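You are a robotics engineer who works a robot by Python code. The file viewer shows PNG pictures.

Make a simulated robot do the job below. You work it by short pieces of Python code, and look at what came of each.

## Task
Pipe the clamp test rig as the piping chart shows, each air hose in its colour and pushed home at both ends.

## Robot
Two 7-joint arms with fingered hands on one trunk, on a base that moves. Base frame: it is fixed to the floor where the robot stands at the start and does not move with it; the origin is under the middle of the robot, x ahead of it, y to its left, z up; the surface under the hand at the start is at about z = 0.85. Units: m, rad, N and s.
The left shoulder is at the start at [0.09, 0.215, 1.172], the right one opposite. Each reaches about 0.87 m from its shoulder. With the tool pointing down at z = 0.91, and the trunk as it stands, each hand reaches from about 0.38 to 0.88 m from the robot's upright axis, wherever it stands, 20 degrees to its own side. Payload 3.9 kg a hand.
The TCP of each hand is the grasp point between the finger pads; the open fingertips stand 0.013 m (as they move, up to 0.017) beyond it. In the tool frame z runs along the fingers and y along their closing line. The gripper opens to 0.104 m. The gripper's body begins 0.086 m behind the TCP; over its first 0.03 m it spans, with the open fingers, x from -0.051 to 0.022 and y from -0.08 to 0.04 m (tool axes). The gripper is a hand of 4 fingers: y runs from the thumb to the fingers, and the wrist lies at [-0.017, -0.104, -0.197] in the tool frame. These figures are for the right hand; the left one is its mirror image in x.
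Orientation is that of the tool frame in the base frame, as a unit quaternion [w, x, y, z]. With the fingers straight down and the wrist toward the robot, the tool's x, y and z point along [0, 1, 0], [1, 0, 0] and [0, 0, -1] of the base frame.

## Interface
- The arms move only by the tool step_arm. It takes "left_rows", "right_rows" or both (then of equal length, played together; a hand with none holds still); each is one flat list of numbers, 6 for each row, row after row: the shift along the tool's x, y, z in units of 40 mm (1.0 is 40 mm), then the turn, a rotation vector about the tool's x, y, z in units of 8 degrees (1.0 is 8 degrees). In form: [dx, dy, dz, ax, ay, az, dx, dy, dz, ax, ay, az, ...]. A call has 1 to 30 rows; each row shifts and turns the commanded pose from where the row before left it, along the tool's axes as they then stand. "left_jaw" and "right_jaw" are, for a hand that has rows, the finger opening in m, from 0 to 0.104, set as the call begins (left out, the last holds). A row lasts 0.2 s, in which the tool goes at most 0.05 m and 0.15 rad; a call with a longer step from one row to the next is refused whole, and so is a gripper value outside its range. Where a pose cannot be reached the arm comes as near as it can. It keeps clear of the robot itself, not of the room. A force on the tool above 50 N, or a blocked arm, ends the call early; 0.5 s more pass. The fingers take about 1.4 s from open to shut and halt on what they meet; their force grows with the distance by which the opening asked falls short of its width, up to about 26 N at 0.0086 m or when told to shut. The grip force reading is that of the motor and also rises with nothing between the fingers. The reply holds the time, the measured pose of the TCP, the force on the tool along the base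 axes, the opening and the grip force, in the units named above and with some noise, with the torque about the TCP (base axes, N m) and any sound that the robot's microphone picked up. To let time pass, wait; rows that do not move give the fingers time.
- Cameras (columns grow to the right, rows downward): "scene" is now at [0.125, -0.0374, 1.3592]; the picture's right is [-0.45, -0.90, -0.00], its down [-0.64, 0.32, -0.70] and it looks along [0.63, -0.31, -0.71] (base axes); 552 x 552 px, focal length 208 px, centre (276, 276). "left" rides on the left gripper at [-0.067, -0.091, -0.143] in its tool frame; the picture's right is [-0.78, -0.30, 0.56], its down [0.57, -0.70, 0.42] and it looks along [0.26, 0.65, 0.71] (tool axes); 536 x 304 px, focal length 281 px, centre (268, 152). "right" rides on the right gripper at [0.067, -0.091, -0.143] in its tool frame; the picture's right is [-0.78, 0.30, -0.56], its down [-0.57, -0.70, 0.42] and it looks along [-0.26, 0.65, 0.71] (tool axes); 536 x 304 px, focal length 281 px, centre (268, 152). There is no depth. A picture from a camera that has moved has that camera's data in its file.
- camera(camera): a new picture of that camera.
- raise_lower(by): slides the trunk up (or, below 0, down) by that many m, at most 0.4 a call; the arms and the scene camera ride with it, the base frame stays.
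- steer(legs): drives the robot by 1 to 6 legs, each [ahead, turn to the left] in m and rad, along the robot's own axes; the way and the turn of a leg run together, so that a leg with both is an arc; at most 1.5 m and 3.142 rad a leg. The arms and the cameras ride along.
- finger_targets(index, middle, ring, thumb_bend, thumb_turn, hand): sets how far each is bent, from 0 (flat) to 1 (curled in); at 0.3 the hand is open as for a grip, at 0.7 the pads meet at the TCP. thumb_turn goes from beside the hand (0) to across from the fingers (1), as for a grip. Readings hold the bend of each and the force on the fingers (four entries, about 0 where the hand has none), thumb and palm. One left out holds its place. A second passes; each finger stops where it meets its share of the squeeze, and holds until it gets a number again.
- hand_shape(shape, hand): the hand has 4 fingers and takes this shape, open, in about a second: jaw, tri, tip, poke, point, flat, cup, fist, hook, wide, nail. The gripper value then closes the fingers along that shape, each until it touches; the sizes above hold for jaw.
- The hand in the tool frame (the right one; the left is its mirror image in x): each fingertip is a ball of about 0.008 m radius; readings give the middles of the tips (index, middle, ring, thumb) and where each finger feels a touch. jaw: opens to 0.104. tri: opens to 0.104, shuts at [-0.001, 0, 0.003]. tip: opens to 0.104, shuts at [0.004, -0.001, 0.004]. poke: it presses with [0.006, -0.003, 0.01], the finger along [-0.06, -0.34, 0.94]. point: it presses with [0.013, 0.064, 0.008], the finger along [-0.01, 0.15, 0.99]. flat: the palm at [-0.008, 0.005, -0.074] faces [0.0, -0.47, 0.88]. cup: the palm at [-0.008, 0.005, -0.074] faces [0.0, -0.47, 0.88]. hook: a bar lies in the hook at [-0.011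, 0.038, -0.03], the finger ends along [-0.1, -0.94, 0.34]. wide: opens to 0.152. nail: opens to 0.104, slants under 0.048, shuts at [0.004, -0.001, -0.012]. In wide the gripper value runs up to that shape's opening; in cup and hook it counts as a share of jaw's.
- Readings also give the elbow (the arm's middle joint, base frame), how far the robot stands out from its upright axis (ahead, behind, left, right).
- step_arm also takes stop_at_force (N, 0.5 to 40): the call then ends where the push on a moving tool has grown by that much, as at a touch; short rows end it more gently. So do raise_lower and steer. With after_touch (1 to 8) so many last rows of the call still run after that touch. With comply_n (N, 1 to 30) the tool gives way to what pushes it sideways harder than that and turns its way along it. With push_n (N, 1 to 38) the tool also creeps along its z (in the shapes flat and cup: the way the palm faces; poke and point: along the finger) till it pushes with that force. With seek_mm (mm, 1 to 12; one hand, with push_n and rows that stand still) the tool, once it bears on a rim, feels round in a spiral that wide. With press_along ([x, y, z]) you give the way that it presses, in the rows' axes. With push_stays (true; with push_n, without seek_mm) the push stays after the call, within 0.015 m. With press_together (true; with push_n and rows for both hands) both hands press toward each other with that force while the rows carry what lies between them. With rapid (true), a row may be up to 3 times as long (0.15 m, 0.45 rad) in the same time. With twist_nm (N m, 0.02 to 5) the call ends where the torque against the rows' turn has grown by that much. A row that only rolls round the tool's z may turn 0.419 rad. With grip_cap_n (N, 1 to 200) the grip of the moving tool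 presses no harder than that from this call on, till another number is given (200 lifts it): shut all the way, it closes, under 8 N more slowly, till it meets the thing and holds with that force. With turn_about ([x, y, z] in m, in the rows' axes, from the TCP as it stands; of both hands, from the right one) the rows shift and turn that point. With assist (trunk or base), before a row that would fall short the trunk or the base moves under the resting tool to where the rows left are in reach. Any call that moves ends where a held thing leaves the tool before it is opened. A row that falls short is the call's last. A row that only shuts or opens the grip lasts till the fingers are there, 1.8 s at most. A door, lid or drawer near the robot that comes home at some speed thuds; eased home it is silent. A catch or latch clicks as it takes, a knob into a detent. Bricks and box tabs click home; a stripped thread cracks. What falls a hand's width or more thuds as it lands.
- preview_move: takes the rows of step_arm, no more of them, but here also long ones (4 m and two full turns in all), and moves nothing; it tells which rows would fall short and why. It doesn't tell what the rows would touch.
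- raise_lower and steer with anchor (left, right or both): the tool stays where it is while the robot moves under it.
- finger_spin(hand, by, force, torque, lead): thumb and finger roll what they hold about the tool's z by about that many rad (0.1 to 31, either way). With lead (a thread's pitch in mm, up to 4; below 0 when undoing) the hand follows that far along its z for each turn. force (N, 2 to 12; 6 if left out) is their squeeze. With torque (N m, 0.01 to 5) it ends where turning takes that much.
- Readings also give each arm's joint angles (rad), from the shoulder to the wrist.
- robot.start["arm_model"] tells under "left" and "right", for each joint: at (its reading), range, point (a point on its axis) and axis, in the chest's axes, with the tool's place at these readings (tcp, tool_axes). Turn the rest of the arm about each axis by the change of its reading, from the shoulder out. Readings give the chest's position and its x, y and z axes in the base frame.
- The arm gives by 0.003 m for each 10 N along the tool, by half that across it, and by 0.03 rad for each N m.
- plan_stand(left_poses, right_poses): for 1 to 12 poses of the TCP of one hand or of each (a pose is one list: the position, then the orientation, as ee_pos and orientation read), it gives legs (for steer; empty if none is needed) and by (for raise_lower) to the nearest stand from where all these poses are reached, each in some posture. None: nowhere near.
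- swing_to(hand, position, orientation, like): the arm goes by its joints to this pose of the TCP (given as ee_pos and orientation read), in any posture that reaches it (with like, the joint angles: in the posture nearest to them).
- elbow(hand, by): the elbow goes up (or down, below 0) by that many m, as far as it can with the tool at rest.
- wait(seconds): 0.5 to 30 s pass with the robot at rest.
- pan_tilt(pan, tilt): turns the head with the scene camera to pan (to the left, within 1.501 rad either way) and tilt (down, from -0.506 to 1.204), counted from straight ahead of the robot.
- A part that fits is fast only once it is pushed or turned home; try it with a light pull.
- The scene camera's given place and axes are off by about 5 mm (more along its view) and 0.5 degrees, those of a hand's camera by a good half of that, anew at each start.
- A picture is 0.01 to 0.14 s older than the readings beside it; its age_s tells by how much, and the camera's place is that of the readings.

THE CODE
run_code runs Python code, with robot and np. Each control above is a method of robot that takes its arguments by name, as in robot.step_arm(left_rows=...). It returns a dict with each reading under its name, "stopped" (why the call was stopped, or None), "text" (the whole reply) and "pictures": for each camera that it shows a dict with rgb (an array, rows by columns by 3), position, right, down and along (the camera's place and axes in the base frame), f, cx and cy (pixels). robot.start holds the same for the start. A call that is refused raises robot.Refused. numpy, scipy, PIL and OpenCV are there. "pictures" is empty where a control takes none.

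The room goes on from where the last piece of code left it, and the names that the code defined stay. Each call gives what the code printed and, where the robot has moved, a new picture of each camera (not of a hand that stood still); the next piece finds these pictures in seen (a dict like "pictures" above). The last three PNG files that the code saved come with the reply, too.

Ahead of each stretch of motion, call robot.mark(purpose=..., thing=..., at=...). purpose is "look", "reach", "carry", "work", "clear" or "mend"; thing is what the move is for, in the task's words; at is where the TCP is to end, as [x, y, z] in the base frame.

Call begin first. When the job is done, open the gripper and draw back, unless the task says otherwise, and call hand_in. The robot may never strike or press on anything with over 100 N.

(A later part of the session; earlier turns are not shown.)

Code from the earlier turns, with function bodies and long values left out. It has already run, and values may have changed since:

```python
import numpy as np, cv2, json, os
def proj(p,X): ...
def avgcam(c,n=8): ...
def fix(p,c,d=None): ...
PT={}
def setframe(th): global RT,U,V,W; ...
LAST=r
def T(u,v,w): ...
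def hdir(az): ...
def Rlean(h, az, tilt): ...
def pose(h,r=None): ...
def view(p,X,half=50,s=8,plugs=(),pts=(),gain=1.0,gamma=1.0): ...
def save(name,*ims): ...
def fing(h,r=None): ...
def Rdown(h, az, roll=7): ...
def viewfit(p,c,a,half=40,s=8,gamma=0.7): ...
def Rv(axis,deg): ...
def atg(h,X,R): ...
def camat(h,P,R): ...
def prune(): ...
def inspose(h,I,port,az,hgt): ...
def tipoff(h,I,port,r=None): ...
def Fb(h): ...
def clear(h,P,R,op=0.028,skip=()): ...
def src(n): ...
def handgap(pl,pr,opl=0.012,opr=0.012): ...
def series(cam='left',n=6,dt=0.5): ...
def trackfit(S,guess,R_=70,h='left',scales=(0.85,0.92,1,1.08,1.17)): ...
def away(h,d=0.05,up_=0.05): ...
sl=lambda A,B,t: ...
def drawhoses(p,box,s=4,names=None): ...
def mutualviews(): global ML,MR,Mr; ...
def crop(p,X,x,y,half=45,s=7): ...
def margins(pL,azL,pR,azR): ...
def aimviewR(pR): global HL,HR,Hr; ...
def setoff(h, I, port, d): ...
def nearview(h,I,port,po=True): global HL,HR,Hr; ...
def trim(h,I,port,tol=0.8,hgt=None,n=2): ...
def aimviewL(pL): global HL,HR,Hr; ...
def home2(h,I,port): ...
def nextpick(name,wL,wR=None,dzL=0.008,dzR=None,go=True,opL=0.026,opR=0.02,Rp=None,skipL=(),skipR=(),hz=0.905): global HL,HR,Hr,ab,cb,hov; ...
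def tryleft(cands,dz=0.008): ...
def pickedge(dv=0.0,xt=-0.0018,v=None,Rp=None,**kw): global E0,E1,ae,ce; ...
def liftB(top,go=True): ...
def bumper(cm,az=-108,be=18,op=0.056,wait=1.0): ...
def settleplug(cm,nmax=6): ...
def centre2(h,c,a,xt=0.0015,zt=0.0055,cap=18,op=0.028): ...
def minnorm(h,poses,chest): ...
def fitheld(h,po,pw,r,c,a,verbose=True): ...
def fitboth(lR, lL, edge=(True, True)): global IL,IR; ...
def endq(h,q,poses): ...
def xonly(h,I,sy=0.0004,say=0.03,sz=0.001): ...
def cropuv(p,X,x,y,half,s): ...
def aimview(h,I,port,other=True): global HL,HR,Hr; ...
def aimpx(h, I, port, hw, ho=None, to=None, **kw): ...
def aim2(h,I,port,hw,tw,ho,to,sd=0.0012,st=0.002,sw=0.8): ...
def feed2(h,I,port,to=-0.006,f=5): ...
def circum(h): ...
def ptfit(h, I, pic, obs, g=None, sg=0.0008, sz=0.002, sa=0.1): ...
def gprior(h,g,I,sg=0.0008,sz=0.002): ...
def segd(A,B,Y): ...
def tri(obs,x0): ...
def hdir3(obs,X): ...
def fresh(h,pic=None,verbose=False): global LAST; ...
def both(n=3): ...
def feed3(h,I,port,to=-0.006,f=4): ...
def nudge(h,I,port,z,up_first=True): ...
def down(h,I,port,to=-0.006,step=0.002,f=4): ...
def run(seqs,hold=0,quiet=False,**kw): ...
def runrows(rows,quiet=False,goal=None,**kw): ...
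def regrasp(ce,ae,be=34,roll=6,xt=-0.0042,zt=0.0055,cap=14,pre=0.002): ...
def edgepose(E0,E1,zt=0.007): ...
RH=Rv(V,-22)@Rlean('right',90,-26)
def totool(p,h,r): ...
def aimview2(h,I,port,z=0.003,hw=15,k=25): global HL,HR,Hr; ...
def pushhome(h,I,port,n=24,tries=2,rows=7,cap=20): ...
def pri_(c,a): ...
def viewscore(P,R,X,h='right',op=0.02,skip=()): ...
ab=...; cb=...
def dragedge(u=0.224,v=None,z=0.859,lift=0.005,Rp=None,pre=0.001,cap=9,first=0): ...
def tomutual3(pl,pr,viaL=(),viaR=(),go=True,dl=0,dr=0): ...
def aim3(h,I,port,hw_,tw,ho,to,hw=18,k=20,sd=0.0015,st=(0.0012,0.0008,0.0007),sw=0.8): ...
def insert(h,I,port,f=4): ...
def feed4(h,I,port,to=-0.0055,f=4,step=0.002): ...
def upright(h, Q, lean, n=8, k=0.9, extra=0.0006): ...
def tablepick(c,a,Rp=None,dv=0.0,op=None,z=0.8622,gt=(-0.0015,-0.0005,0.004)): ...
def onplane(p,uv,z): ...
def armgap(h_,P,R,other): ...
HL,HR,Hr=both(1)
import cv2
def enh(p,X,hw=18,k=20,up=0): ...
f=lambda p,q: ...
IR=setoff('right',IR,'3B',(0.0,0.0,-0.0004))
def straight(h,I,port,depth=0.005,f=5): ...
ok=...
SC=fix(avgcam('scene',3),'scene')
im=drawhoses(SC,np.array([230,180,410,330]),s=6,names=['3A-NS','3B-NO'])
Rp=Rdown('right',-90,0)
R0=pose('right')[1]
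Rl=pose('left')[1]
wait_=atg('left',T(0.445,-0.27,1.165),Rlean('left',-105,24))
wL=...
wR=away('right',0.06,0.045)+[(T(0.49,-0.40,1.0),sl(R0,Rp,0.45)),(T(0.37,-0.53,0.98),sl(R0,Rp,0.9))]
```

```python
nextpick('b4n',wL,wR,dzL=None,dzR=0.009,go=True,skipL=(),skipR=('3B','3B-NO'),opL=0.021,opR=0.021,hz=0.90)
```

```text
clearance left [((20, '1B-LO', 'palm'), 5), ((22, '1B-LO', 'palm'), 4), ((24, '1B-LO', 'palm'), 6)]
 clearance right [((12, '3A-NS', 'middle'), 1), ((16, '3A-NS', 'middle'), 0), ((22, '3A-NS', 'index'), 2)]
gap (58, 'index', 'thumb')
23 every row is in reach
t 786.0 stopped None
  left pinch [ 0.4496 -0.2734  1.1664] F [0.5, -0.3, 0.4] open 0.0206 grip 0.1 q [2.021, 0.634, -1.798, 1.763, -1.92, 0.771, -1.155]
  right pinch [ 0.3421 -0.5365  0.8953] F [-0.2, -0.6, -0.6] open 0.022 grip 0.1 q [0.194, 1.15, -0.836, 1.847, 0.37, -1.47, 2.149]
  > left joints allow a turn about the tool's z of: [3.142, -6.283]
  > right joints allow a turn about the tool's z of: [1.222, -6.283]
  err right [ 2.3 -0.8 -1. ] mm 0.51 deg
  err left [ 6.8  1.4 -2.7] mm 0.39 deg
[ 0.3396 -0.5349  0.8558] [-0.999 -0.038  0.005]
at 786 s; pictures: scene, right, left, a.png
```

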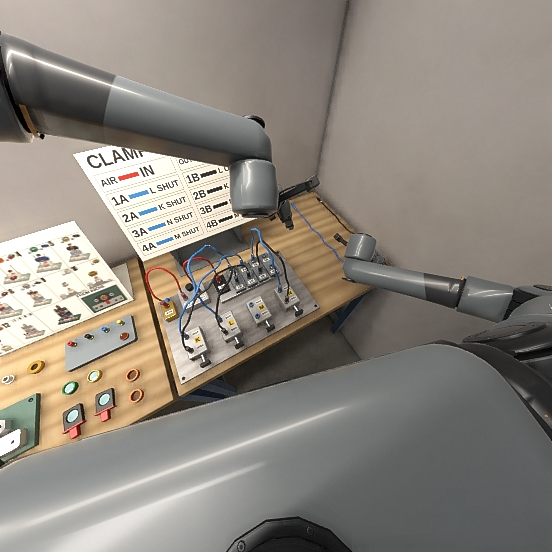

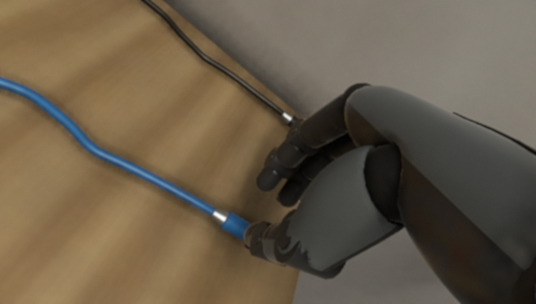

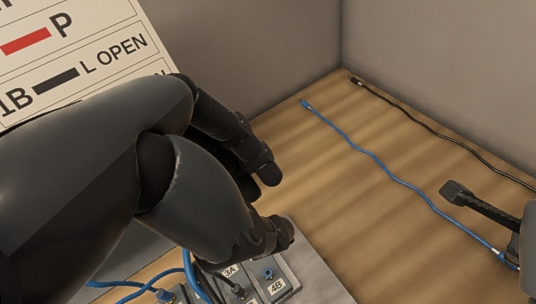

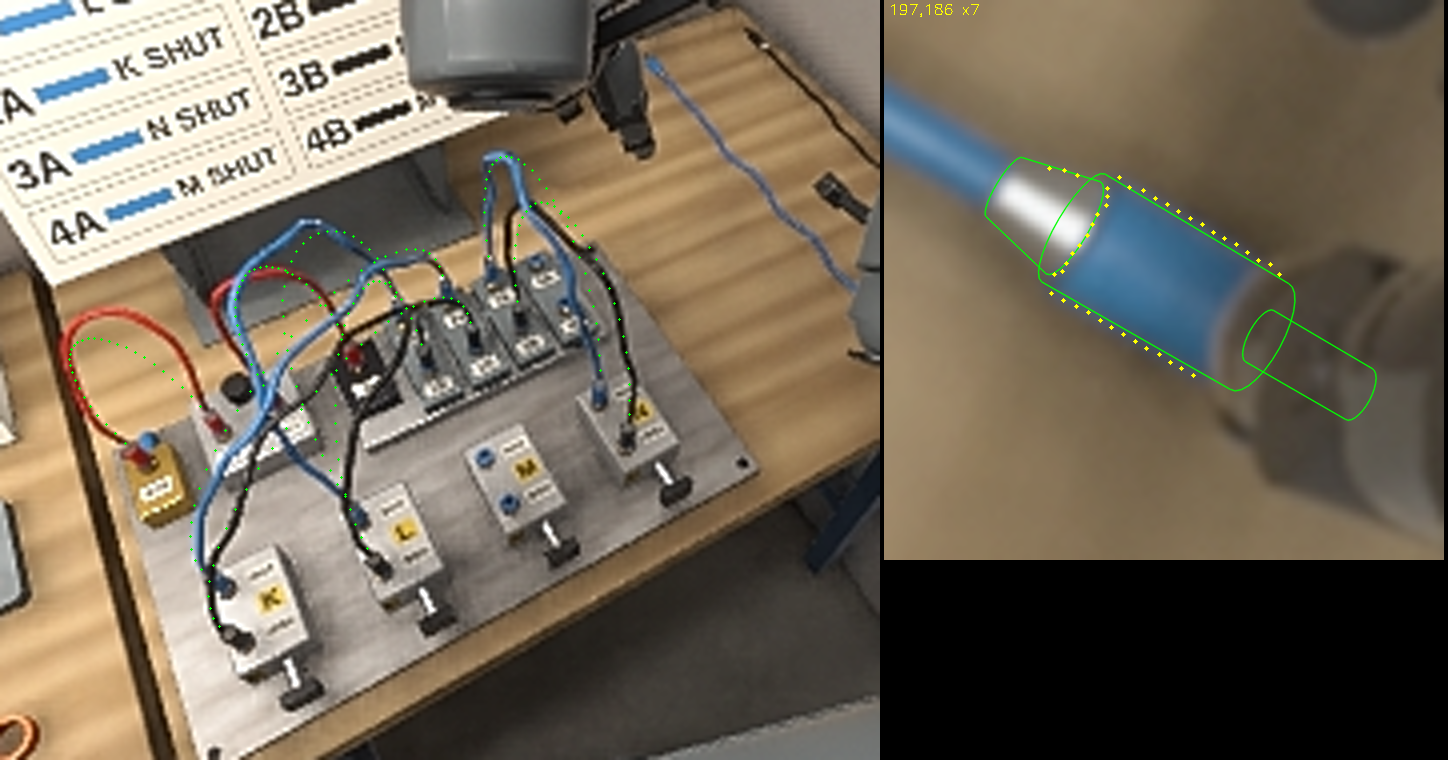

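```python
HRb4=HR;HLb4=HL;SCb4=fix(avgcam('scene',3),'scene')
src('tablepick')
ILt=(np.array([0.0012,0.0003,0.0044]),np.array([0.046,-0.1,0.994]));ILt=(ILt[0],ILt[1]/np.linalg.norm(ILt[1]))
IRt=(np.array([-0.003,0.002,0.006]),np.array([-0.12,-0.19,0.974]));IRt=(IRt[0],IRt[1]/np.linalg.norm(IRt[1]))
for port in('MS','MO'):
  for az in(-110,-100,-90,-80,-70,-60,-50):
    P,R=inspose('left',ILt,port,az,0.0045);P2,R2=inspose('left',ILt,port,az,-0.0135)
    print(port,az,clear('left',P,R,0.014,skip=(port,))[:2],clear('left',P2,R2,0.022,skip=(port,))[:2])
for port in('4A','4B'):
  for az in(105,115,125,135):
    P,R=inspose('right',IRt,port,az,0.0045);P2,R2=inspose('right',IRt,port,az,-0.0135)
    print(port,az,clear('right',P,R,0.014,skip=(port,))[:2],clear('right',P2,R2,0.022,skip=(port,))[:2])
```

```text
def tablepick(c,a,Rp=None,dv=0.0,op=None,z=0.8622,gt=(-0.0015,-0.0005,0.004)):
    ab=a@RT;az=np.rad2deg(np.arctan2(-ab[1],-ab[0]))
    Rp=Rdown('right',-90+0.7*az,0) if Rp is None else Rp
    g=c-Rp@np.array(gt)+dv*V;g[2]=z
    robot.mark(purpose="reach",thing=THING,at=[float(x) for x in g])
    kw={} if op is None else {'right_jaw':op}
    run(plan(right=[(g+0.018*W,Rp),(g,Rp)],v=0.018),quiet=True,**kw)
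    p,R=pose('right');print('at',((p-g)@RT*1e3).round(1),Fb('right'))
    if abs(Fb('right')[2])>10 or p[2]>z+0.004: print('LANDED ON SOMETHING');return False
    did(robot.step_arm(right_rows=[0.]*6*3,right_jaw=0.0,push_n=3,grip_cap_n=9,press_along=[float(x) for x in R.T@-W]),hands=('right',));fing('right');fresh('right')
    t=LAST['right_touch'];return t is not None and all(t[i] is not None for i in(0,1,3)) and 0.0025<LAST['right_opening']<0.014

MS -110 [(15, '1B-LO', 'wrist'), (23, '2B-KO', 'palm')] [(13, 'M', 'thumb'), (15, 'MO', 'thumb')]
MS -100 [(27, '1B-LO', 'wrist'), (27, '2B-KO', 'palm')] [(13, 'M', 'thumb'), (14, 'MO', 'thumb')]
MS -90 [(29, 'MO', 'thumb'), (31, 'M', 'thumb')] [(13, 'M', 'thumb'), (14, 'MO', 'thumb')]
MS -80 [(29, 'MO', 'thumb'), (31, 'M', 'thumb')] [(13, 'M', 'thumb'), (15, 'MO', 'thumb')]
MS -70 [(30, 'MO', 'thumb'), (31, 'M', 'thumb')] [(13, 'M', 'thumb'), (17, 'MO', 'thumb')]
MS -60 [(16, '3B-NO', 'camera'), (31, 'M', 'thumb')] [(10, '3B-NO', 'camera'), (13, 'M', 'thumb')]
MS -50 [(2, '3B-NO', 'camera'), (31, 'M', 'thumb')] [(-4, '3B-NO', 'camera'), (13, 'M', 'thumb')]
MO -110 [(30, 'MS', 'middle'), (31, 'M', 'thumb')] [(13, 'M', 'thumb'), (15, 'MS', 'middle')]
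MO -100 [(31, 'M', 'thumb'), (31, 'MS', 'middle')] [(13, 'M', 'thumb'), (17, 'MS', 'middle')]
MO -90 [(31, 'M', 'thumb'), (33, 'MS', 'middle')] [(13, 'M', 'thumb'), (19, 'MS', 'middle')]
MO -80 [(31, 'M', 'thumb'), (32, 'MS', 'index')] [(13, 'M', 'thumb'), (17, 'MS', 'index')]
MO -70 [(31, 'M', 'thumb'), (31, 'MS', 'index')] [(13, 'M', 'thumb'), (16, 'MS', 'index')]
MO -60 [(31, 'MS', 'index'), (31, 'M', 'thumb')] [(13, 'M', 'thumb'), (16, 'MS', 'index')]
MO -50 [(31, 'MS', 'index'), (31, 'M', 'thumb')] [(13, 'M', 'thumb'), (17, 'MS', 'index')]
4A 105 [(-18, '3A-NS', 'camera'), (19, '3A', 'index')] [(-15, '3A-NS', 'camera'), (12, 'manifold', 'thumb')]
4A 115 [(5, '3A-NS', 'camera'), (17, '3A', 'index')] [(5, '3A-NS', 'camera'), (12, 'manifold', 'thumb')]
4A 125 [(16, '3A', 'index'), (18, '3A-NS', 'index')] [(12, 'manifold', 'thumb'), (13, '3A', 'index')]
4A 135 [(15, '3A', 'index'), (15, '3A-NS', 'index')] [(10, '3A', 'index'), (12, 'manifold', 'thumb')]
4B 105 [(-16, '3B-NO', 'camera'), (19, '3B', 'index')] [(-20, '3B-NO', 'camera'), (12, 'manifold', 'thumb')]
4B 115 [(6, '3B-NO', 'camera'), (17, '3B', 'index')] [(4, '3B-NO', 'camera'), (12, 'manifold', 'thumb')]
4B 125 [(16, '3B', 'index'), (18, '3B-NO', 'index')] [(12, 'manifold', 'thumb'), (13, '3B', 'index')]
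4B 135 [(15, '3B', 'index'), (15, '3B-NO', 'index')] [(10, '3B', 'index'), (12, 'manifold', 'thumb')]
at 786 s; pictures: none, as the robot has not moved
```

```python
def searchR(port,azL=-90,n=9000,seed=0,I=ILt):
    rng=np.random.default_rng(seed);ph=inspose('left',I,port,azL,0.0045);pm=inspose('left',I,port,azL,0.027)
    X=[PT[port],PT[port]+0.017*W,PT[port]+0.04*W,PT[port]+0.072*W];out=[]
    for i in range(n):
        u,v,z=rng.uniform(0.36,0.56),rng.uniform(-0.36,-0.25),rng.uniform(0.93,0.99);az,roll,ln=rng.uniform(100,150),rng.uniform(-40,0),rng.uniform(15,45)
        R=Rv(hdir(az),roll)@Rlean('right',az,ln);P=T(u,v,z)
        vs=viewscore(P,R,X,h='right',op=0.012)
        if vs is None or vs[0]<0.003 or vs[1]<0.006: continue
        cl=clear('right',P,R,0.012)
        if cl[0][0]<14: continue
        tip=P+R@np.array([-0.005,-0.003,0.033])
        tb=tip@RT
        if tb[2]<0.895 or (tb[2]<0.925 and tb[1]>-0.30): continue
        o=camat('right',P,R)['position'];dv=X[0]-o;dist=np.linalg.norm(dv);el=np.rad2deg(np.arcsin(-dv[2]/dist));azv=np.rad2deg(np.arctan2((dv@RT)[1],(dv@RT)[0]))
        camL=camat('left',*pm);uv=proj(camL,P+R@np.array([0,0,0.015]))
        out.append((round(el),round(float(dist),3),round(azv),round(u,3),round(v,3),round(z,3),round(az),round(roll),round(ln),cl[0],round(vs[1]*1e3),np.round(vs[2][0]).tolist(),uv.round().tolist(),handgap(ph,(P,R))[0]))
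    out.sort(key=lambda o:o[0]+o[1]*200);print(len(out))
    for o in out[:22]: print(o)
    return out
oS=searchR('MS')
```

```text
1804
(21, 0.284, 74, 0.469, -0.27, 0.954, 128, -40, 23, (38, 'manifold', 'thumb'), 7, [71.0, 158.0], [423.0, 42.0], 126)
(27, 0.26, 49, 0.419, -0.273, 0.966, 101, -38, 19, (37, '3A-NS', 'index'), 32, [34.0, 174.0], [479.0, 48.0], 88)
(20, 0.297, 57, 0.412, -0.315, 0.941, 104, -35, 23, (49, 'N', 'thumb'), 15, [37.0, 126.0], [557.0, 43.0], 147)
(28, 0.259, 61, 0.446, -0.255, 0.963, 100, -36, 37, (32, 'NS', 'thumb'), 8, [56.0, 228.0], [420.0, 56.0], 106)
(26, 0.269, 56, 0.429, -0.272, 0.961, 110, -36, 21, (40, 'NS', 'thumb'), 17, [59.0, 166.0], [465.0, 51.0], 108)
(28, 0.26, 61, 0.447, -0.258, 0.962, 107, -36, 29, (35, 'NS', 'thumb'), 8, [55.0, 203.0], [424.0, 54.0], 106)
(22, 0.291, 82, 0.475, -0.251, 0.956, 134, -39, 33, (37, '3B', 'middle'), 9, [110.0, 189.0], [395.0, 55.0], 109)
(20, 0.302, 54, 0.403, -0.311, 0.955, 103, -39, 24, (53, 'N', 'thumb'), 21, [42.0, 151.0], [569.0, 32.0], 148)
(22, 0.293, 42, 0.364, -0.256, 0.954, 108, -37, 21, (16, '3B-NO', 'index'), 45, [141.0, 160.0], [534.0, 136.0], 96)
(14, 0.333, 79, 0.479, -0.333, 0.931, 115, -39, 37, (50, 'plate', 'thumb'), 16, [26.0, 155.0], [494.0, 8.0], 192)
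(24, 0.284, 59, 0.432, -0.296, 0.962, 102, -39, 28, (48, 'N', 'thumb'), 12, [21.0, 183.0], [496.0, 23.0], 130)
(16, 0.324, 58, 0.4, -0.337, 0.935, 110, -36, 19, (54, 'plate', 'thumb'), 13, [56.0, 98.0], [619.0, 33.0], 181)
(21, 0.301, 52, 0.385, -0.27, 0.953, 110, -37, 30, (25, 'NS', 'index'), 25, [131.0, 174.0], [521.0, 100.0], 123)
(26, 0.276, 51, 0.409, -0.278, 0.961, 102, -36, 23, (36, '3A-NS', 'index'), 28, [62.0, 170.0], [500.0, 59.0], 107)
(21, 0.302, 58, 0.403, -0.271, 0.962, 128, -39, 15, (24, '3A-NS', 'index'), 13, [135.0, 156.0], [497.0, 73.0], 119)
(27, 0.273, 80, 0.49, -0.252, 0.963, 125, -36, 29, (30, '3B-NO', 'index'), 14, [50.0, 194.0], [382.0, 38.0], 117)
(17, 0.324, 81, 0.49, -0.322, 0.941, 132, -37, 19, (57, 'manifold', 'index'), 11, [43.0, 106.0], [471.0, 2.0], 182)
(24, 0.29, 62, 0.418, -0.258, 0.96, 112, -36, 36, (21, '3A-NS', 'index'), 6, [125.0, 201.0], [454.0, 78.0], 107)
(23, 0.296, 46, 0.374, -0.259, 0.96, 105, -38, 29, (22, '3A-NS', 'index'), 37, [133.0, 184.0], [520.0, 115.0], 110)
(21, 0.306, 54, 0.386, -0.267, 0.959, 102, -38, 43, (25, '3A-NS', 'index'), 21, [137.0, 210.0], [513.0, 95.0], 122)
(18, 0.321, 81, 0.485, -0.307, 0.949, 113, -37, 44, (49, 'manifold', 'thumb'), 11, [40.0, 202.0], [454.0, 8.0], 169)
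(27, 0.277, 60, 0.431, -0.253, 0.972, 103, -37, 41, (23, 'NS', 'thumb'), 9, [97.0, 238.0], [428.0, 59.0], 104)
at 786 s; pictures: none, as the robot has not moved
```

```python
ok=tablepick(cb,ab);z=pose('right')[0][2];print(ok,z)
if ok and z<0.8646:
    E0,E1,ok=dragedge(v=-0.532,z=0.8595,lift=0.005)
    ce,ae=edgepose(E0,E1,z-0.8557)
    save('a.png',view(E0,ce,40,7,gamma=0.6),viewfit(E1,ce,ae,40,7))
```

```text
at [-1.7  0.8  1.3] [-0.6  0.3  2.7]
t 788.3 stopped None
  right pinch [ 0.3441 -0.5338  0.8587] F [-0.2, 1.2, 2.7] open 0.0075 grip 9.5 q [0.194, 1.084, -0.883, 1.745, 0.304, -1.393, 2.145]
  > right joints allow a turn about the tool's z of: [1.571, -6.283]
   right_bend [0.68, 0.68, 0.96, 0.66, 1.0]
   right_finger forces [2.8, 2.4, 0.0, 0.0, 7.1, 0.1]
   right_fingertips [[0.0082, 0.0111, 0.0035], [-0.0112, 0.0097, 0.0041], [-0.0296, -0.0053, -0.0557], [0.0005, -0.0135, 0.0031]]
   right_touch [[0.0084, 0.0052, 0.0057], [-0.0109, 0.0049, 0.0045], None, [0.0008, -0.0113, 0.0065]]
   right_wrist_torque [0.04, -0.02, 0.01]
True 0.8635264508126973
t 790.1 stopped None
  right pinch [ 0.2286 -0.5327  0.8563] F [0.0, -0.1, -0.5] open 0.0077 grip 8.8 q [-0.143, 1.309, -0.817, 1.997, 0.202, -1.307, 2.349]
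  > right joints allow a turn about the tool's z of: [1.396, -6.283]
  err right [-0.9  0.4  0.6] mm 0.41 deg
   right_bend [0.68, 0.69, 1.0, 0.65, 1.0]
   right_finger forces [4.6, 3.7, 0.0, 0.0, 8.3, 0.1]
   right_fingertips [[0.0077, 0.0107, 0.0045], [-0.0112, 0.0097, 0.0041], [-0.0298, -0.0052, -0.0636], [-0.0011, -0.0139, 0.0026]]
   right_touch [[0.008, 0.0053, 0.0055], [-0.0115, 0.0048, 0.0053], None, [-0.0007, -0.0082, 0.0035]]
   right_wrist_torque [-0.02, -0.01, -0.02]
held (array([-0.001 , -0.0009,  0.0077]), array([-0.9996, -0.0273,  0.0009]))
fit n 45 rms 0.45 sd mm [0.8 1.  1.6] deg [1.5 0.5] off [[-0.0, -0.0, -0.0]]
free [ 0.2227 -0.531   0.8426] [-0.968  0.01  -0.253] droop 14.6 moved [ 1.3 -0.5 -9.6]
at 792 s; pictures: scene, right, a.png
```

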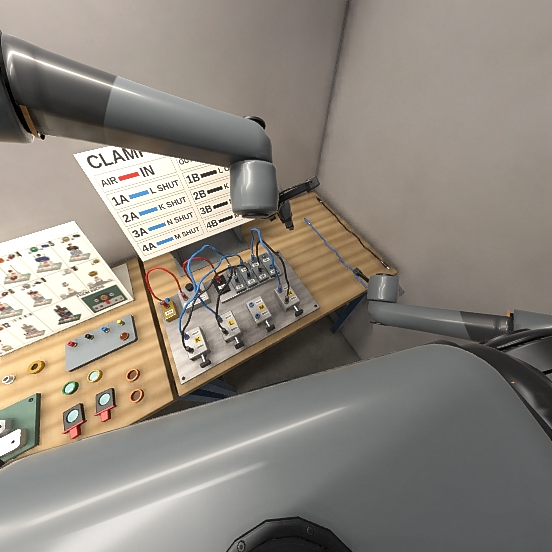

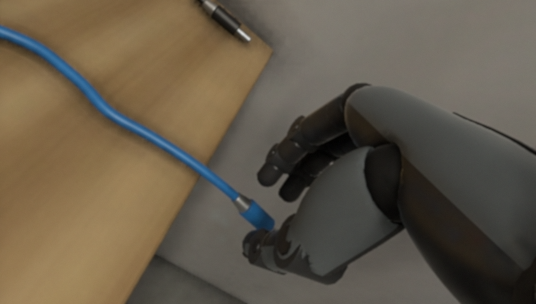

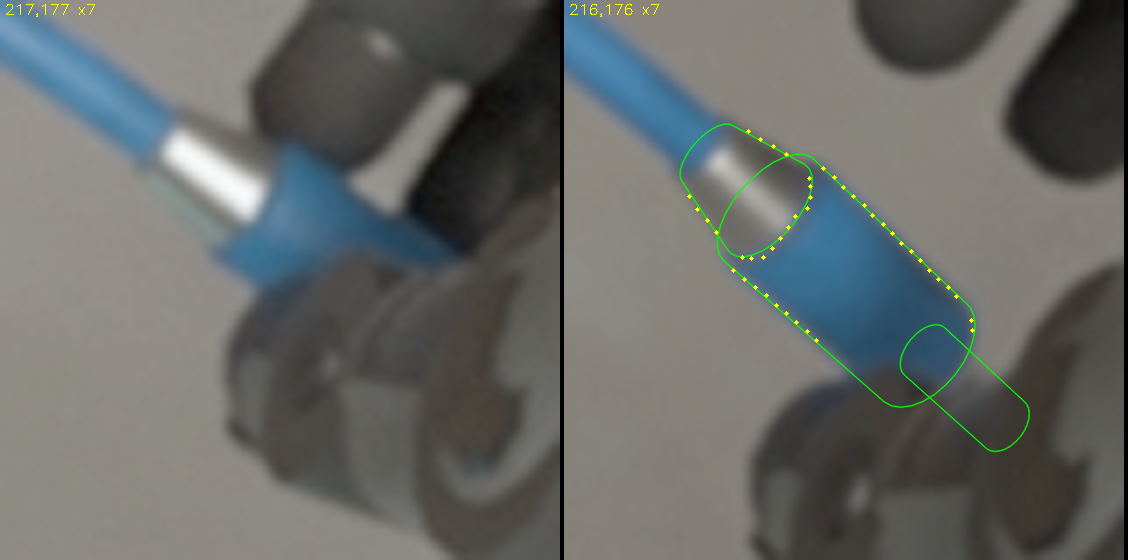

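```python
E1b4=E1
ok=regrasp(ce,ae,xt=-0.0010,zt=0.005,cap=18,pre=0.0005);print(ok)
```

```text
clearance right [((10, 'bench', 'index'), 7), ((13, 'bench', 'index'), 6), ((17, 'bench', 'index'), 5)]
fit n 87 rms 0.54 sd mm [0.6 0.5 0.6] deg [0.9 0.5] off [[0.0, -0.0, 0.0], [-0.1, 0.0, -0.2]]
in tool [-0.003  -0.0011  0.007 ] [-0.558 -0.005  0.83 ] x at pads [-0.0009 -0.0011  0.004 ] [ 0.6 -0.2 -0.6]
corr [-1.3 -0.3  2. ]
t 795.7 stopped None
  right pinch [ 0.2256 -0.5334  0.8387] F [0.2, -0.9, 0.7] open 0.0039 grip 12.8 q [0.316, 1.005, -1.016, 1.574, 0.604, -1.803, 1.712]
  > right joints allow a turn about the tool's z of: [1.222, -2.793]
   right_bend [0.69, 0.7, 0.98, 0.66, 1.0]
   right_finger forces [6.6, 5.7, 0.0, 0.1, 12.6, 0.0]
   right_fingertips [[0.0066, 0.0074, 0.0053], [-0.0108, 0.0078, 0.0028], [-0.0299, -0.0071, -0.0593], [-0.0009, -0.0133, 0.0035]]
   right_touch [[0.0037, 0.0042, 0.0024], [-0.0076, 0.0047, 0.0067], None, [-0.0004, -0.0072, 0.0033]]
   right_wrist_torque [0.06, 0.02, 0.0]
True
at 796 s; pictures: scene, right, a.png
```

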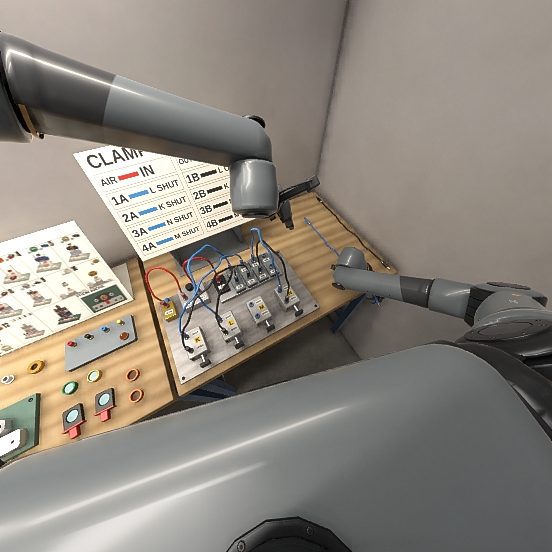

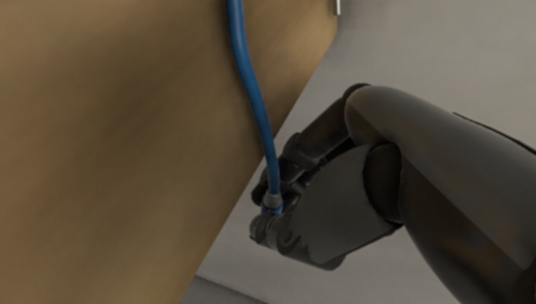

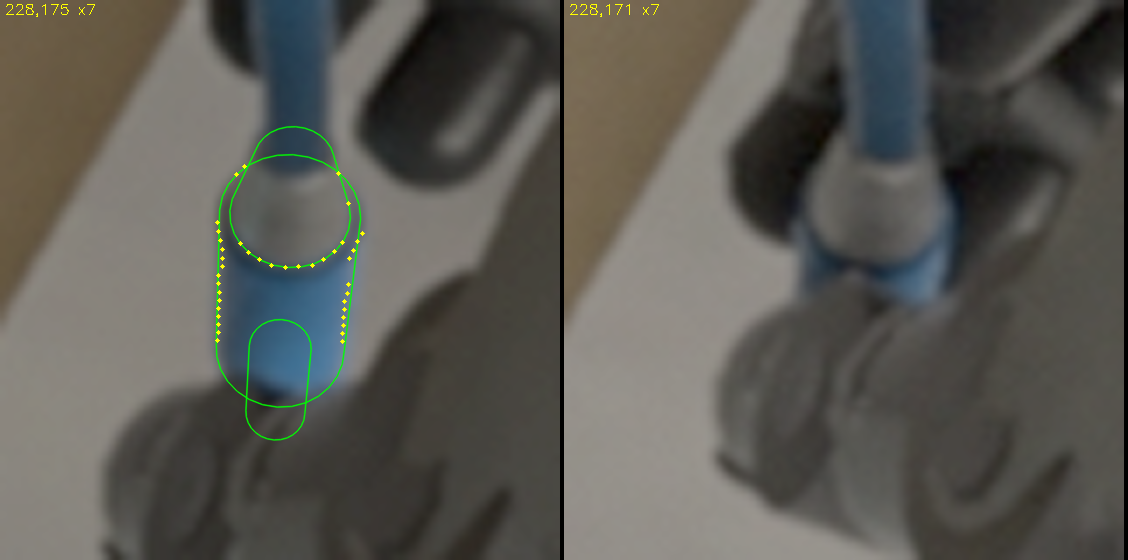

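```python
top=atg('right',T(0.485,-0.48,1.505),RH)
liftB(top,go=False)
print(np.linalg.norm(PT['b4f']-PT['b4n']),np.linalg.norm(PT['k4f']-PT['k4n']),np.linalg.norm(PT['k3f']-PT['k3n']) if 'k3f' in PT else None)
print(LAST['right_elbow'],LAST['right_joint angles'])
```

```text
29 gap (52, 'camera', 'camera')
 clearance right [((65, 'bench', 'index'), 0), ((91, 'bench', 'index'), 1), ((122, 'wallR', 'middle'), 2)]
every row is in reach
0.46245851157954837 0.45961916994432717 0.4602709052490325
[0.165, -0.448, 1.1919] [0.316, 1.005, -1.016, 1.574, 0.604, -1.803, 1.712]
at 796 s; pictures: scene
```

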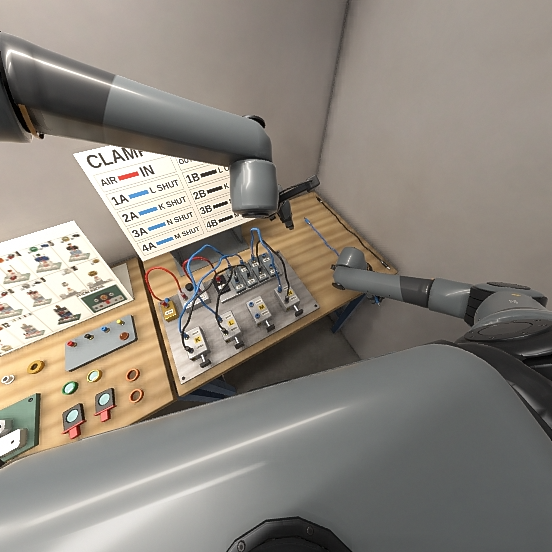

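```python
ok=liftB(top)
S=series(n=3);tr=trackfit(S,T(0.468,-0.347,1.137))
cm=np.mean([t[1] for t in tr],0);print((cm@RT).round(4))
save('a.png',*[viewfit(p,t[1],t[2],40,5) for p,t in zip(S,tr)])
Rg=Rlean('left',-108,16);print(armgap('left',cm,Rg,'right'));fing('right')
```

```text
29 gap (52, 'camera', 'camera')
 clearance right [((65, 'bench', 'index'), 0), ((91, 'bench', 'index'), 1), ((122, 'wallR', 'middle'), 2)]
every row is in reach
t 802.0 stopped None
  right pinch [ 0.4878 -0.4771  1.5044] F [1.5, 0.3, 0.6] open 0.0016 grip 16.4 q [1.143, 1.562, -0.457, 2.016, 1.122, -1.351, 0.428]
  > right joints allow a turn about the tool's z of: [2.793, -3.142]
  err right [ 1.2 -0.7  1.6] mm 0.27 deg
   right_bend [0.7, 0.69, 1.0, 0.67, 1.0]
   right_finger forces [9.5, 9.5, 0.0, 0.1, 13.9, 0.0]
   right_fingertips [[0.007, 0.0061, 0.004], [-0.0115, 0.0075, 0.0041], [-0.0297, -0.0046, -0.0636], [-0.0009, -0.0133, 0.0035]]
   right_touch [[0.0039, 0.0032, 0.0022], [-0.0081, 0.0053, 0.0066], None, [-0.0012, -0.0077, 0.0032]]
   right_wrist_torque [-0.04, 0.01, -0.03]
802.47 [ 0.4299 -0.3517  1.1453] [-0.06 -0.   -1.  ] 1.15
803.06 [ 0.4857 -0.3461  1.1496] [ 0.03  0.05 -1.  ] 1.15
803.55 [ 0.4257 -0.3441  1.1589] [-0.08  0.05 -1.  ] 1.13
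[ 0.4471 -0.3473  1.1512]
(np.float64(0.21501146005191724), array([ 0.056, -0.516,  1.436]))
   right_bend [0.72, 0.68, 1.0, 0.67, 1.0]
   right_finger forces [8.3, 13.3, 0.1, 0.0, 15.7, 0.1]
   right_fingertips [[0.0076, 0.0008, 0.002], [-0.0114, 0.0099, 0.0048], [-0.0297, -0.0046, -0.0636], [-0.0002, -0.0096, 0.0013]]
   right_touch [[0.0043, 0.0027, -0.0015], [-0.008, 0.0057, 0.0052], None, [-0.0006, -0.005, 0.0013]]
   right_wrist_torque [-0.03, -0.02, 0.02]
at 804 s; pictures: scene, right, a.png
```

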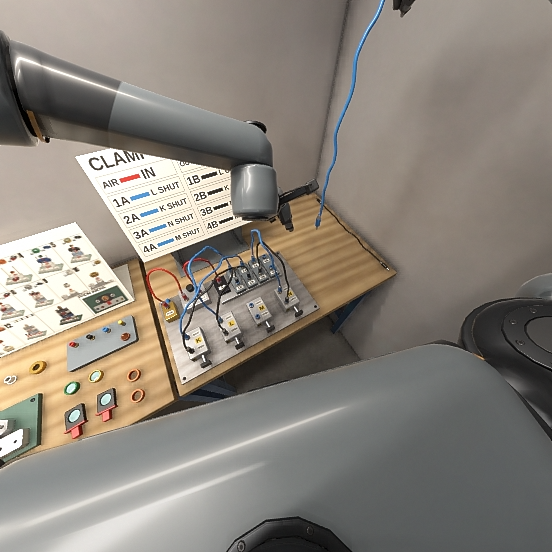

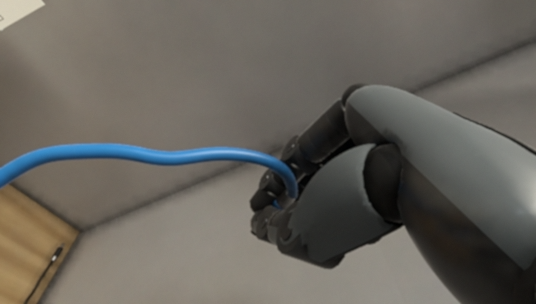

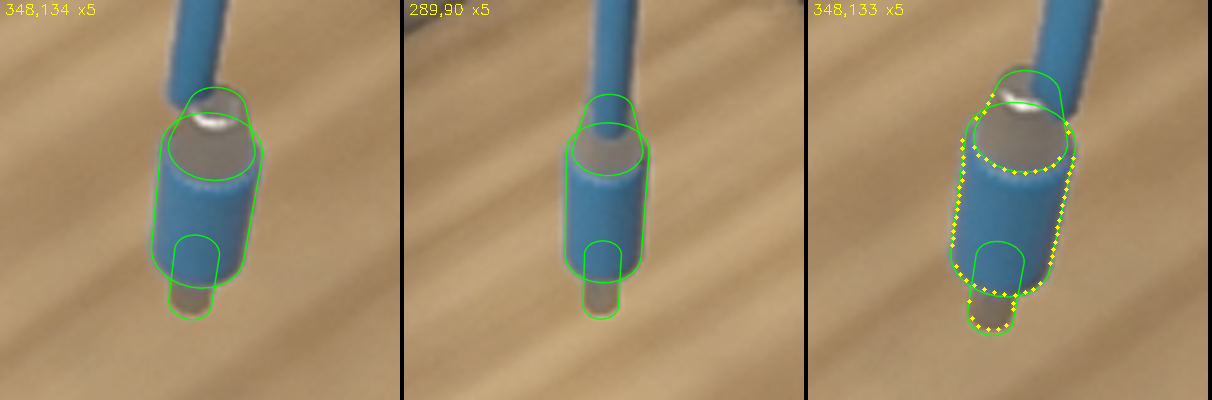

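```python
cm=T(0.457,-0.3475,1.149)
res=bumper(cm,be=16);print(res);fing('right')
```

```text
every row is in reach
plug [ 0.44   -0.3596  1.1515] 1.06 in tool [-0.0169 -0.0126  0.0073] [ 0.28 -0.02  0.96]
plug [ 0.4368 -0.3565  1.1516] 1.1 in tool [-0.015  -0.0166  0.0067] [ 0.29 -0.04  0.96]
(array([ 0.5168, -0.2308,  1.1515]), array([-0.0463,  0.0063, -0.9989]))
   right_bend [0.72, 0.66, 1.0, 0.69, 1.0]
   right_finger forces [8.0, 12.9, 0.0, 0.0, 12.1, 0.1]
   right_fingertips [[0.0065, -0.0017, 0.0029], [-0.0108, 0.0104, 0.0053], [-0.0297, -0.0046, -0.0636], [0.0006, -0.0092, 0.0025]]
   right_touch [[0.0033, 0.0007, 0.0023], [-0.0079, 0.0074, 0.006], None, [-0.0014, -0.0037, 0.0026]]
   right_wrist_torque [0.01, -0.04, 0.02]
at 810 s; pictures: scene, left, b.png
```

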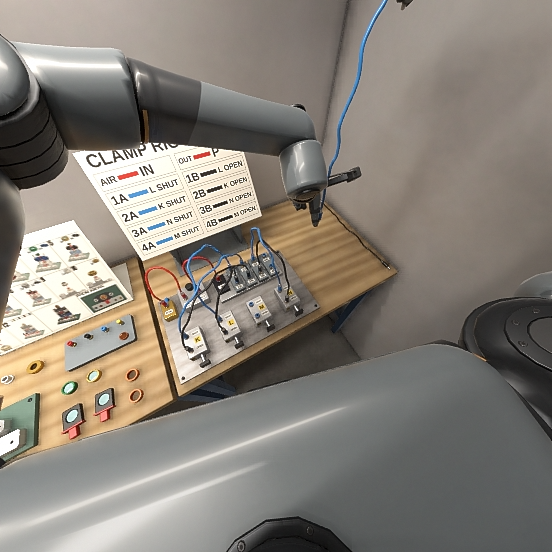

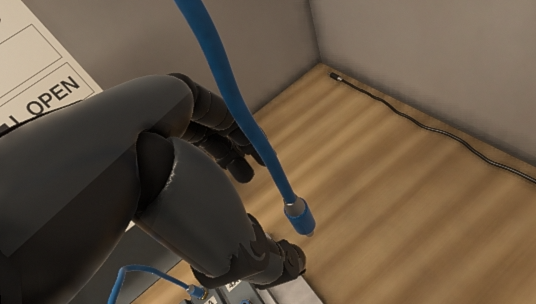

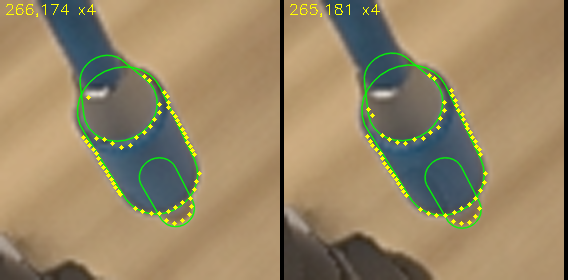

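```python
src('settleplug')
ok=centre2('left',*res,xt=0.002,cap=15);print(ok);fing('right')
```

```text
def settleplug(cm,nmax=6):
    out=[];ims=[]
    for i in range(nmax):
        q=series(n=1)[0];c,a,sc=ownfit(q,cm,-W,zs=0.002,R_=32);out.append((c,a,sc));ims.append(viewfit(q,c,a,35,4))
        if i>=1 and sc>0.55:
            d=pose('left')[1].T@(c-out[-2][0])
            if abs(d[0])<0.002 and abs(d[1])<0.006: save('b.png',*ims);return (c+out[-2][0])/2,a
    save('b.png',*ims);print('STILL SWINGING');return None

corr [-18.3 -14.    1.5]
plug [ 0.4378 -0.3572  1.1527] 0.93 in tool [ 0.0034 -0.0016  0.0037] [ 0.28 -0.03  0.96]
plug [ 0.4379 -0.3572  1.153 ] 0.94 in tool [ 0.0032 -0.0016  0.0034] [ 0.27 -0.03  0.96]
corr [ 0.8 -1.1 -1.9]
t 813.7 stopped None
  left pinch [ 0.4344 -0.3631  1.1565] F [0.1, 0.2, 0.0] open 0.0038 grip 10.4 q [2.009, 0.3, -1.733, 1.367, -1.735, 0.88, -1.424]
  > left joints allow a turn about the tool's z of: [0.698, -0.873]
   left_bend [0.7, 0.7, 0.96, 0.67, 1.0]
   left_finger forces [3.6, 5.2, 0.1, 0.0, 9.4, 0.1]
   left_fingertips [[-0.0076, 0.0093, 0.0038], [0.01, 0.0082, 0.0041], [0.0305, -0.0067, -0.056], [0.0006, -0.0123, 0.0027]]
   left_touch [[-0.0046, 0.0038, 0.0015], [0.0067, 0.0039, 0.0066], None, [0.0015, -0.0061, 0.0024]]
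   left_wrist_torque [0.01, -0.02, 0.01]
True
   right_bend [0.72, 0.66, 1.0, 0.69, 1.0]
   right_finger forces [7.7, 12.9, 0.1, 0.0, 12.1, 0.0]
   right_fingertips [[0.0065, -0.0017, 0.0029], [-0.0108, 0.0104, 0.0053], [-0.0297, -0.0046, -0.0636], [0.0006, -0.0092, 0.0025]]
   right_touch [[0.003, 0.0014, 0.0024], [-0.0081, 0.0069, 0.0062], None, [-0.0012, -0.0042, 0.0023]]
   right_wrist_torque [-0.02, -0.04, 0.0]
at 814 s; pictures: scene, left, b.png, a.png
```

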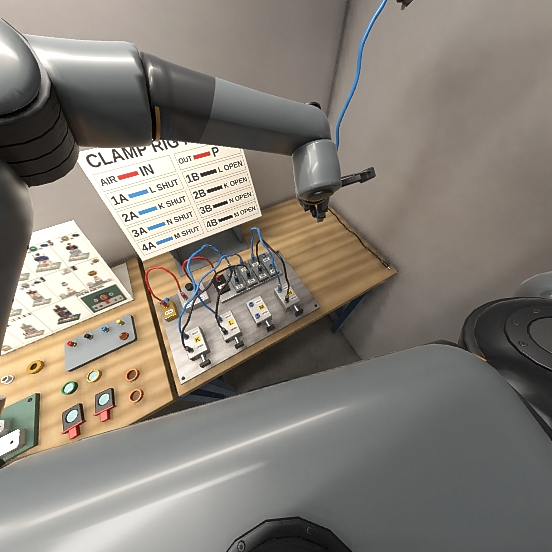

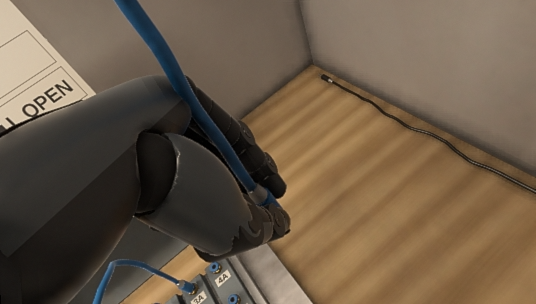

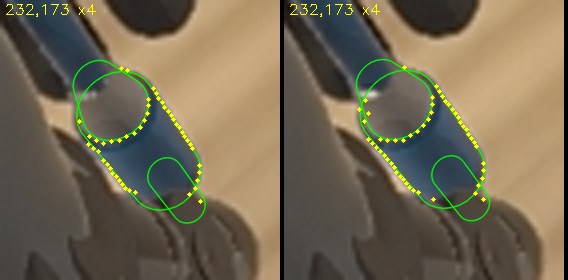

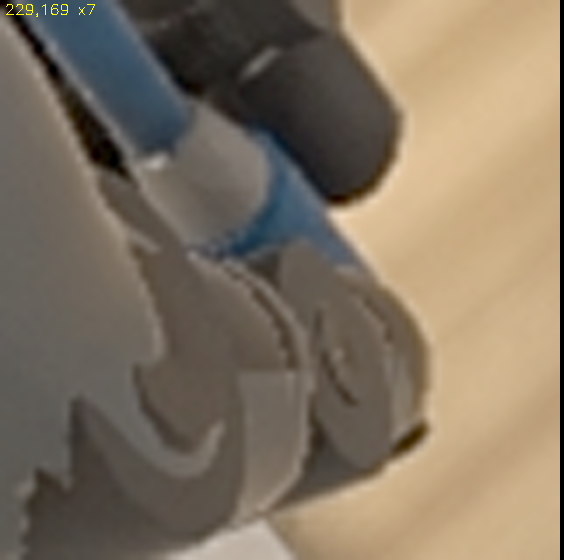

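```python
uM,vM,zM=PT['MS']@RT
plm=atg('left',T(uM-0.003,vM-0.003,0.965),Rlean('left',-92,17))
viaL=[(T(0.42,-0.29,1.19),0.15),(T(0.40,-0.20,1.19),0.4),(T(0.395,-0.125,1.13),0.8),(T(0.398,-0.115,1.03),1.0)]
for cand in[(0.429,-0.272,0.961,110,-36,21),(0.43,-0.275,0.96,112,-32,26),(0.425,-0.275,0.96,108,-33,25),(0.43,-0.27,0.965,115,-30,25)]:
    u,v,z,az,roll,ln=cand;prm=(T(u,v,z),Rv(hdir(az),roll)@Rlean('right',az,ln))
    X=[PT['MS'],PT['MS']+0.017*W,PT['MS']+0.04*W,PT['MS']+0.072*W];vs=viewscore(*prm,X,h='right',op=0.012)
    print(cand,None if vs is None else(round(vs[0]*1e3),round(vs[1]*1e3),np.round(vs[2]).tolist()),clear('right',*prm,0.012))
u,v,z,az,roll,ln=0.43,-0.275,0.96,112,-32,26;prm=(T(u,v,z),Rv(hdir(az),roll)@Rlean('right',az,ln))
viaR=[(T(0.49,-0.43,1.33),0.35),(T(0.465,-0.34,1.12),0.8),(T(0.44,-0.295,1.01),1.0)]
tomutual3(plm,prm,viaL,viaR,go=False,dl=2)
```

```text
(0.429, -0.272, 0.961, 110, -36, 21) (45, 16, [[62.0, 166.0], [66.0, 146.0], [73.0, 118.0], [82.0, 77.0]]) [(39, 'N', 'thumb'), (39, 'NS', 'thumb'), (40, '3A-NS', 'index')]
(0.43, -0.275, 0.96, 112, -32, 26) (45, 7, [[80.0, 170.0], [82.0, 152.0], [85.0, 126.0], [90.0, 87.0]]) [(40, 'N', 'thumb'), (42, '3A-NS', 'index'), (43, 'NS', 'thumb')]
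(0.425, -0.275, 0.96, 108, -33, 25) (45, 14, [[70.0, 171.0], [73.0, 152.0], [76.0, 125.0], [81.0, 84.0]]) [(39, 'N', 'thumb'), (40, '3A-NS', 'index'), (41, 'NS', 'thumb')]
(0.43, -0.27, 0.965, 115, -30, 25) (45, 6, [[92.0, 171.0], [94.0, 154.0], [97.0, 129.0], [101.0, 91.0]]) [(38, '3A-NS', 'index'), (39, 'NS', 'thumb'), (44, 'N', 'thumb')]
 clearance left [((-7, '1B-LO', 'palm'), 12), ((1, '1B-LO', 'palm'), 13), ((3, '1B-LO', 'palm'), 14)]
 clearance right [((40, 'N', 'thumb'), 15), ((48, '3A-NS', 'index'), 14), ((58, '3A-NS', 'index'), 13)]
gap (62, 'camera', 'camera') span [0.36 0.29 0.22 0.21 0.22 0.22 0.2  0.17]
left cam sees [433.  98.] dist 0.256 from (tool of other) [ 0.91  0.14 -0.38]
right cam sees [ 86. 139.] dist 0.262 from (tool of other) [-0.9  -0.42 -0.12]
cam gap 0.217
16 every row is in reach
left margin 0.27 [ 1.75  0.54 -2.05  2.07 -2.52  1.1  -0.48]
right margin 0.25 [ 0.04  1.   -0.46  1.85  2.18 -0.52 -1.  ]
at 814 s; pictures: scene
```

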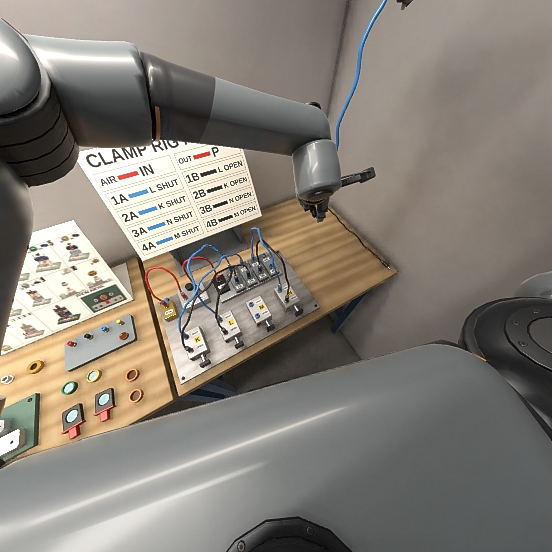

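```python
plm=atg('left',T(uM-0.003,vM-0.006,0.965),Rlean('left',-88,12))
viaL=[(T(0.42,-0.29,1.19),0.2),(T(0.395,-0.205,1.185),0.55),(T(0.385,-0.155,1.12),0.9),(T(0.39,-0.14,1.03),1.0)]
u,v,z,az,roll,ln=0.426,-0.273,0.961,109,-35,22;prm=(T(u,v,z),Rv(hdir(az),roll)@Rlean('right',az,ln))
vs=viewscore(*prm,X,h='right',op=0.012);print(round(vs[1]*1e3),np.round(vs[2]).tolist())
tomutual3(plm,prm,viaL,viaR,go=False,dl=2)
```

```text
17 [[65.0, 167.0], [69.0, 148.0], [74.0, 120.0], [83.0, 79.0]]
 clearance left [((18, '2B-KO', 'palm'), 15), ((19, '2B-KO', 'palm'), 14), ((22, '1B-LO', 'palm'), 12)]
 clearance right [((39, '3A-NS', 'index'), 15), ((45, '3A-NS', 'index'), 14), ((58, '3A-NS', 'index'), 13)]
gap (44, 'camera', 'camera') span [0.36 0.29 0.22 0.2  0.21 0.2  0.18 0.16]
left cam sees [448.  93.] dist 0.241 from (tool of other) [ 0.84  0.14 -0.52]
right cam sees [ 77. 135.] dist 0.251 from (tool of other) [-0.81 -0.55 -0.2 ]
cam gap 0.185
16 every row is in reach
left margin 0.42 [ 1.85  0.41 -2.09  1.99 -2.31  1.09 -0.46]
right margin 0.24 [ 0.16  1.18 -0.97  1.87  0.46  0.31  0.67]
at 814 s; pictures: scene
```

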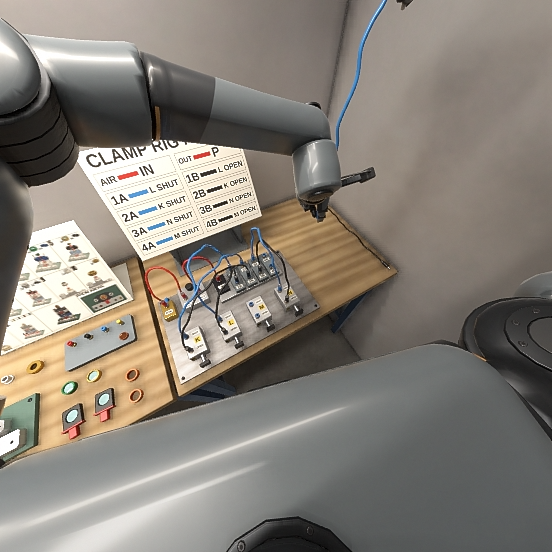

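```python
tomutual3(plm,prm,viaL,viaR,go=True,dl=2)
```

```text
clearance left [((18, '2B-KO', 'palm'), 15), ((19, '2B-KO', 'palm'), 14), ((22, '1B-LO', 'palm'), 12)]
 clearance right [((39, '3A-NS', 'index'), 15), ((45, '3A-NS', 'index'), 14), ((58, '3A-NS', 'index'), 13)]
gap (44, 'camera', 'camera') span [0.36 0.29 0.22 0.2  0.21 0.2  0.18 0.16]
left cam sees [448.  93.] dist 0.241 from (tool of other) [ 0.84  0.14 -0.52]
right cam sees [ 77. 135.] dist 0.251 from (tool of other) [-0.81 -0.55 -0.2 ]
cam gap 0.185
16 every row is in reach
left margin 0.42 [ 1.85  0.41 -2.09  1.99 -2.31  1.09 -0.46]
right margin 0.24 [ 0.16  1.18 -0.97  1.87  0.46  0.31  0.67]
t 817.5 stopped None
  left pinch [ 0.4041 -0.1226  0.9682] F [-0.6, -0.3, 0.2] open 0.0032 grip 17.5 q [1.859, 0.41, -2.086, 1.995, -2.309, 1.094, -0.464]
  right pinch [ 0.4257 -0.2656  0.9611] F [0.4, 1.1, 0.4] open 0.0 grip 12.8 q [0.028, 1.082, -0.813, 1.803, 0.051, 0.337, 0.991]
  > left joints allow a turn about the tool's z of: [0.524, -6.283]
  > right joints allow a turn about the tool's z of: [3.142, -4.887]
  err left [1.5 1.  2.1] mm 0.45 deg
  err right [1.4 1.2 0.6] mm 0.33 deg
   left_bend [0.7, 0.7, 1.0, 0.68, 1.0]
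   left_finger forces [8.4, 11.3, 0.0, 0.1, 17.6, 0.0]
   left_fingertips [[-0.007, 0.0086, 0.0032], [0.0115, 0.0064, 0.0044], [0.0296, -0.0046, -0.065], [-0.0002, -0.0102, 0.0021]]
   left_touch [[-0.0042, 0.0052, 0.002], [0.0072, 0.0037, 0.006], None, [0.0007, -0.0057, 0.0033]]
   left_wrist_torque [0.03, 0.03, -0.04]
   right_bend [0.72, 0.66, 1.0, 0.69, 1.0]
   right_finger forces [0.6, 11.7, 0.1, 0.1, 16.3, 0.0]
   right_fingertips [[0.0055, -0.004, 0.0014], [-0.0108, 0.0109, 0.0054], [-0.0297, -0.0046, -0.0636], [-0.0012, -0.0095, 0.0032]]
   right_touch [[0.0017, 0.0013, -0.0104], [-0.0084, 0.0065, 0.0062], None, [0.0, -0.005, 0.0029]]
   right_wrist_torque [-0.03, -0.04, -0.01]
at 818 s; pictures: scene, right, left, a.png, b.png
```

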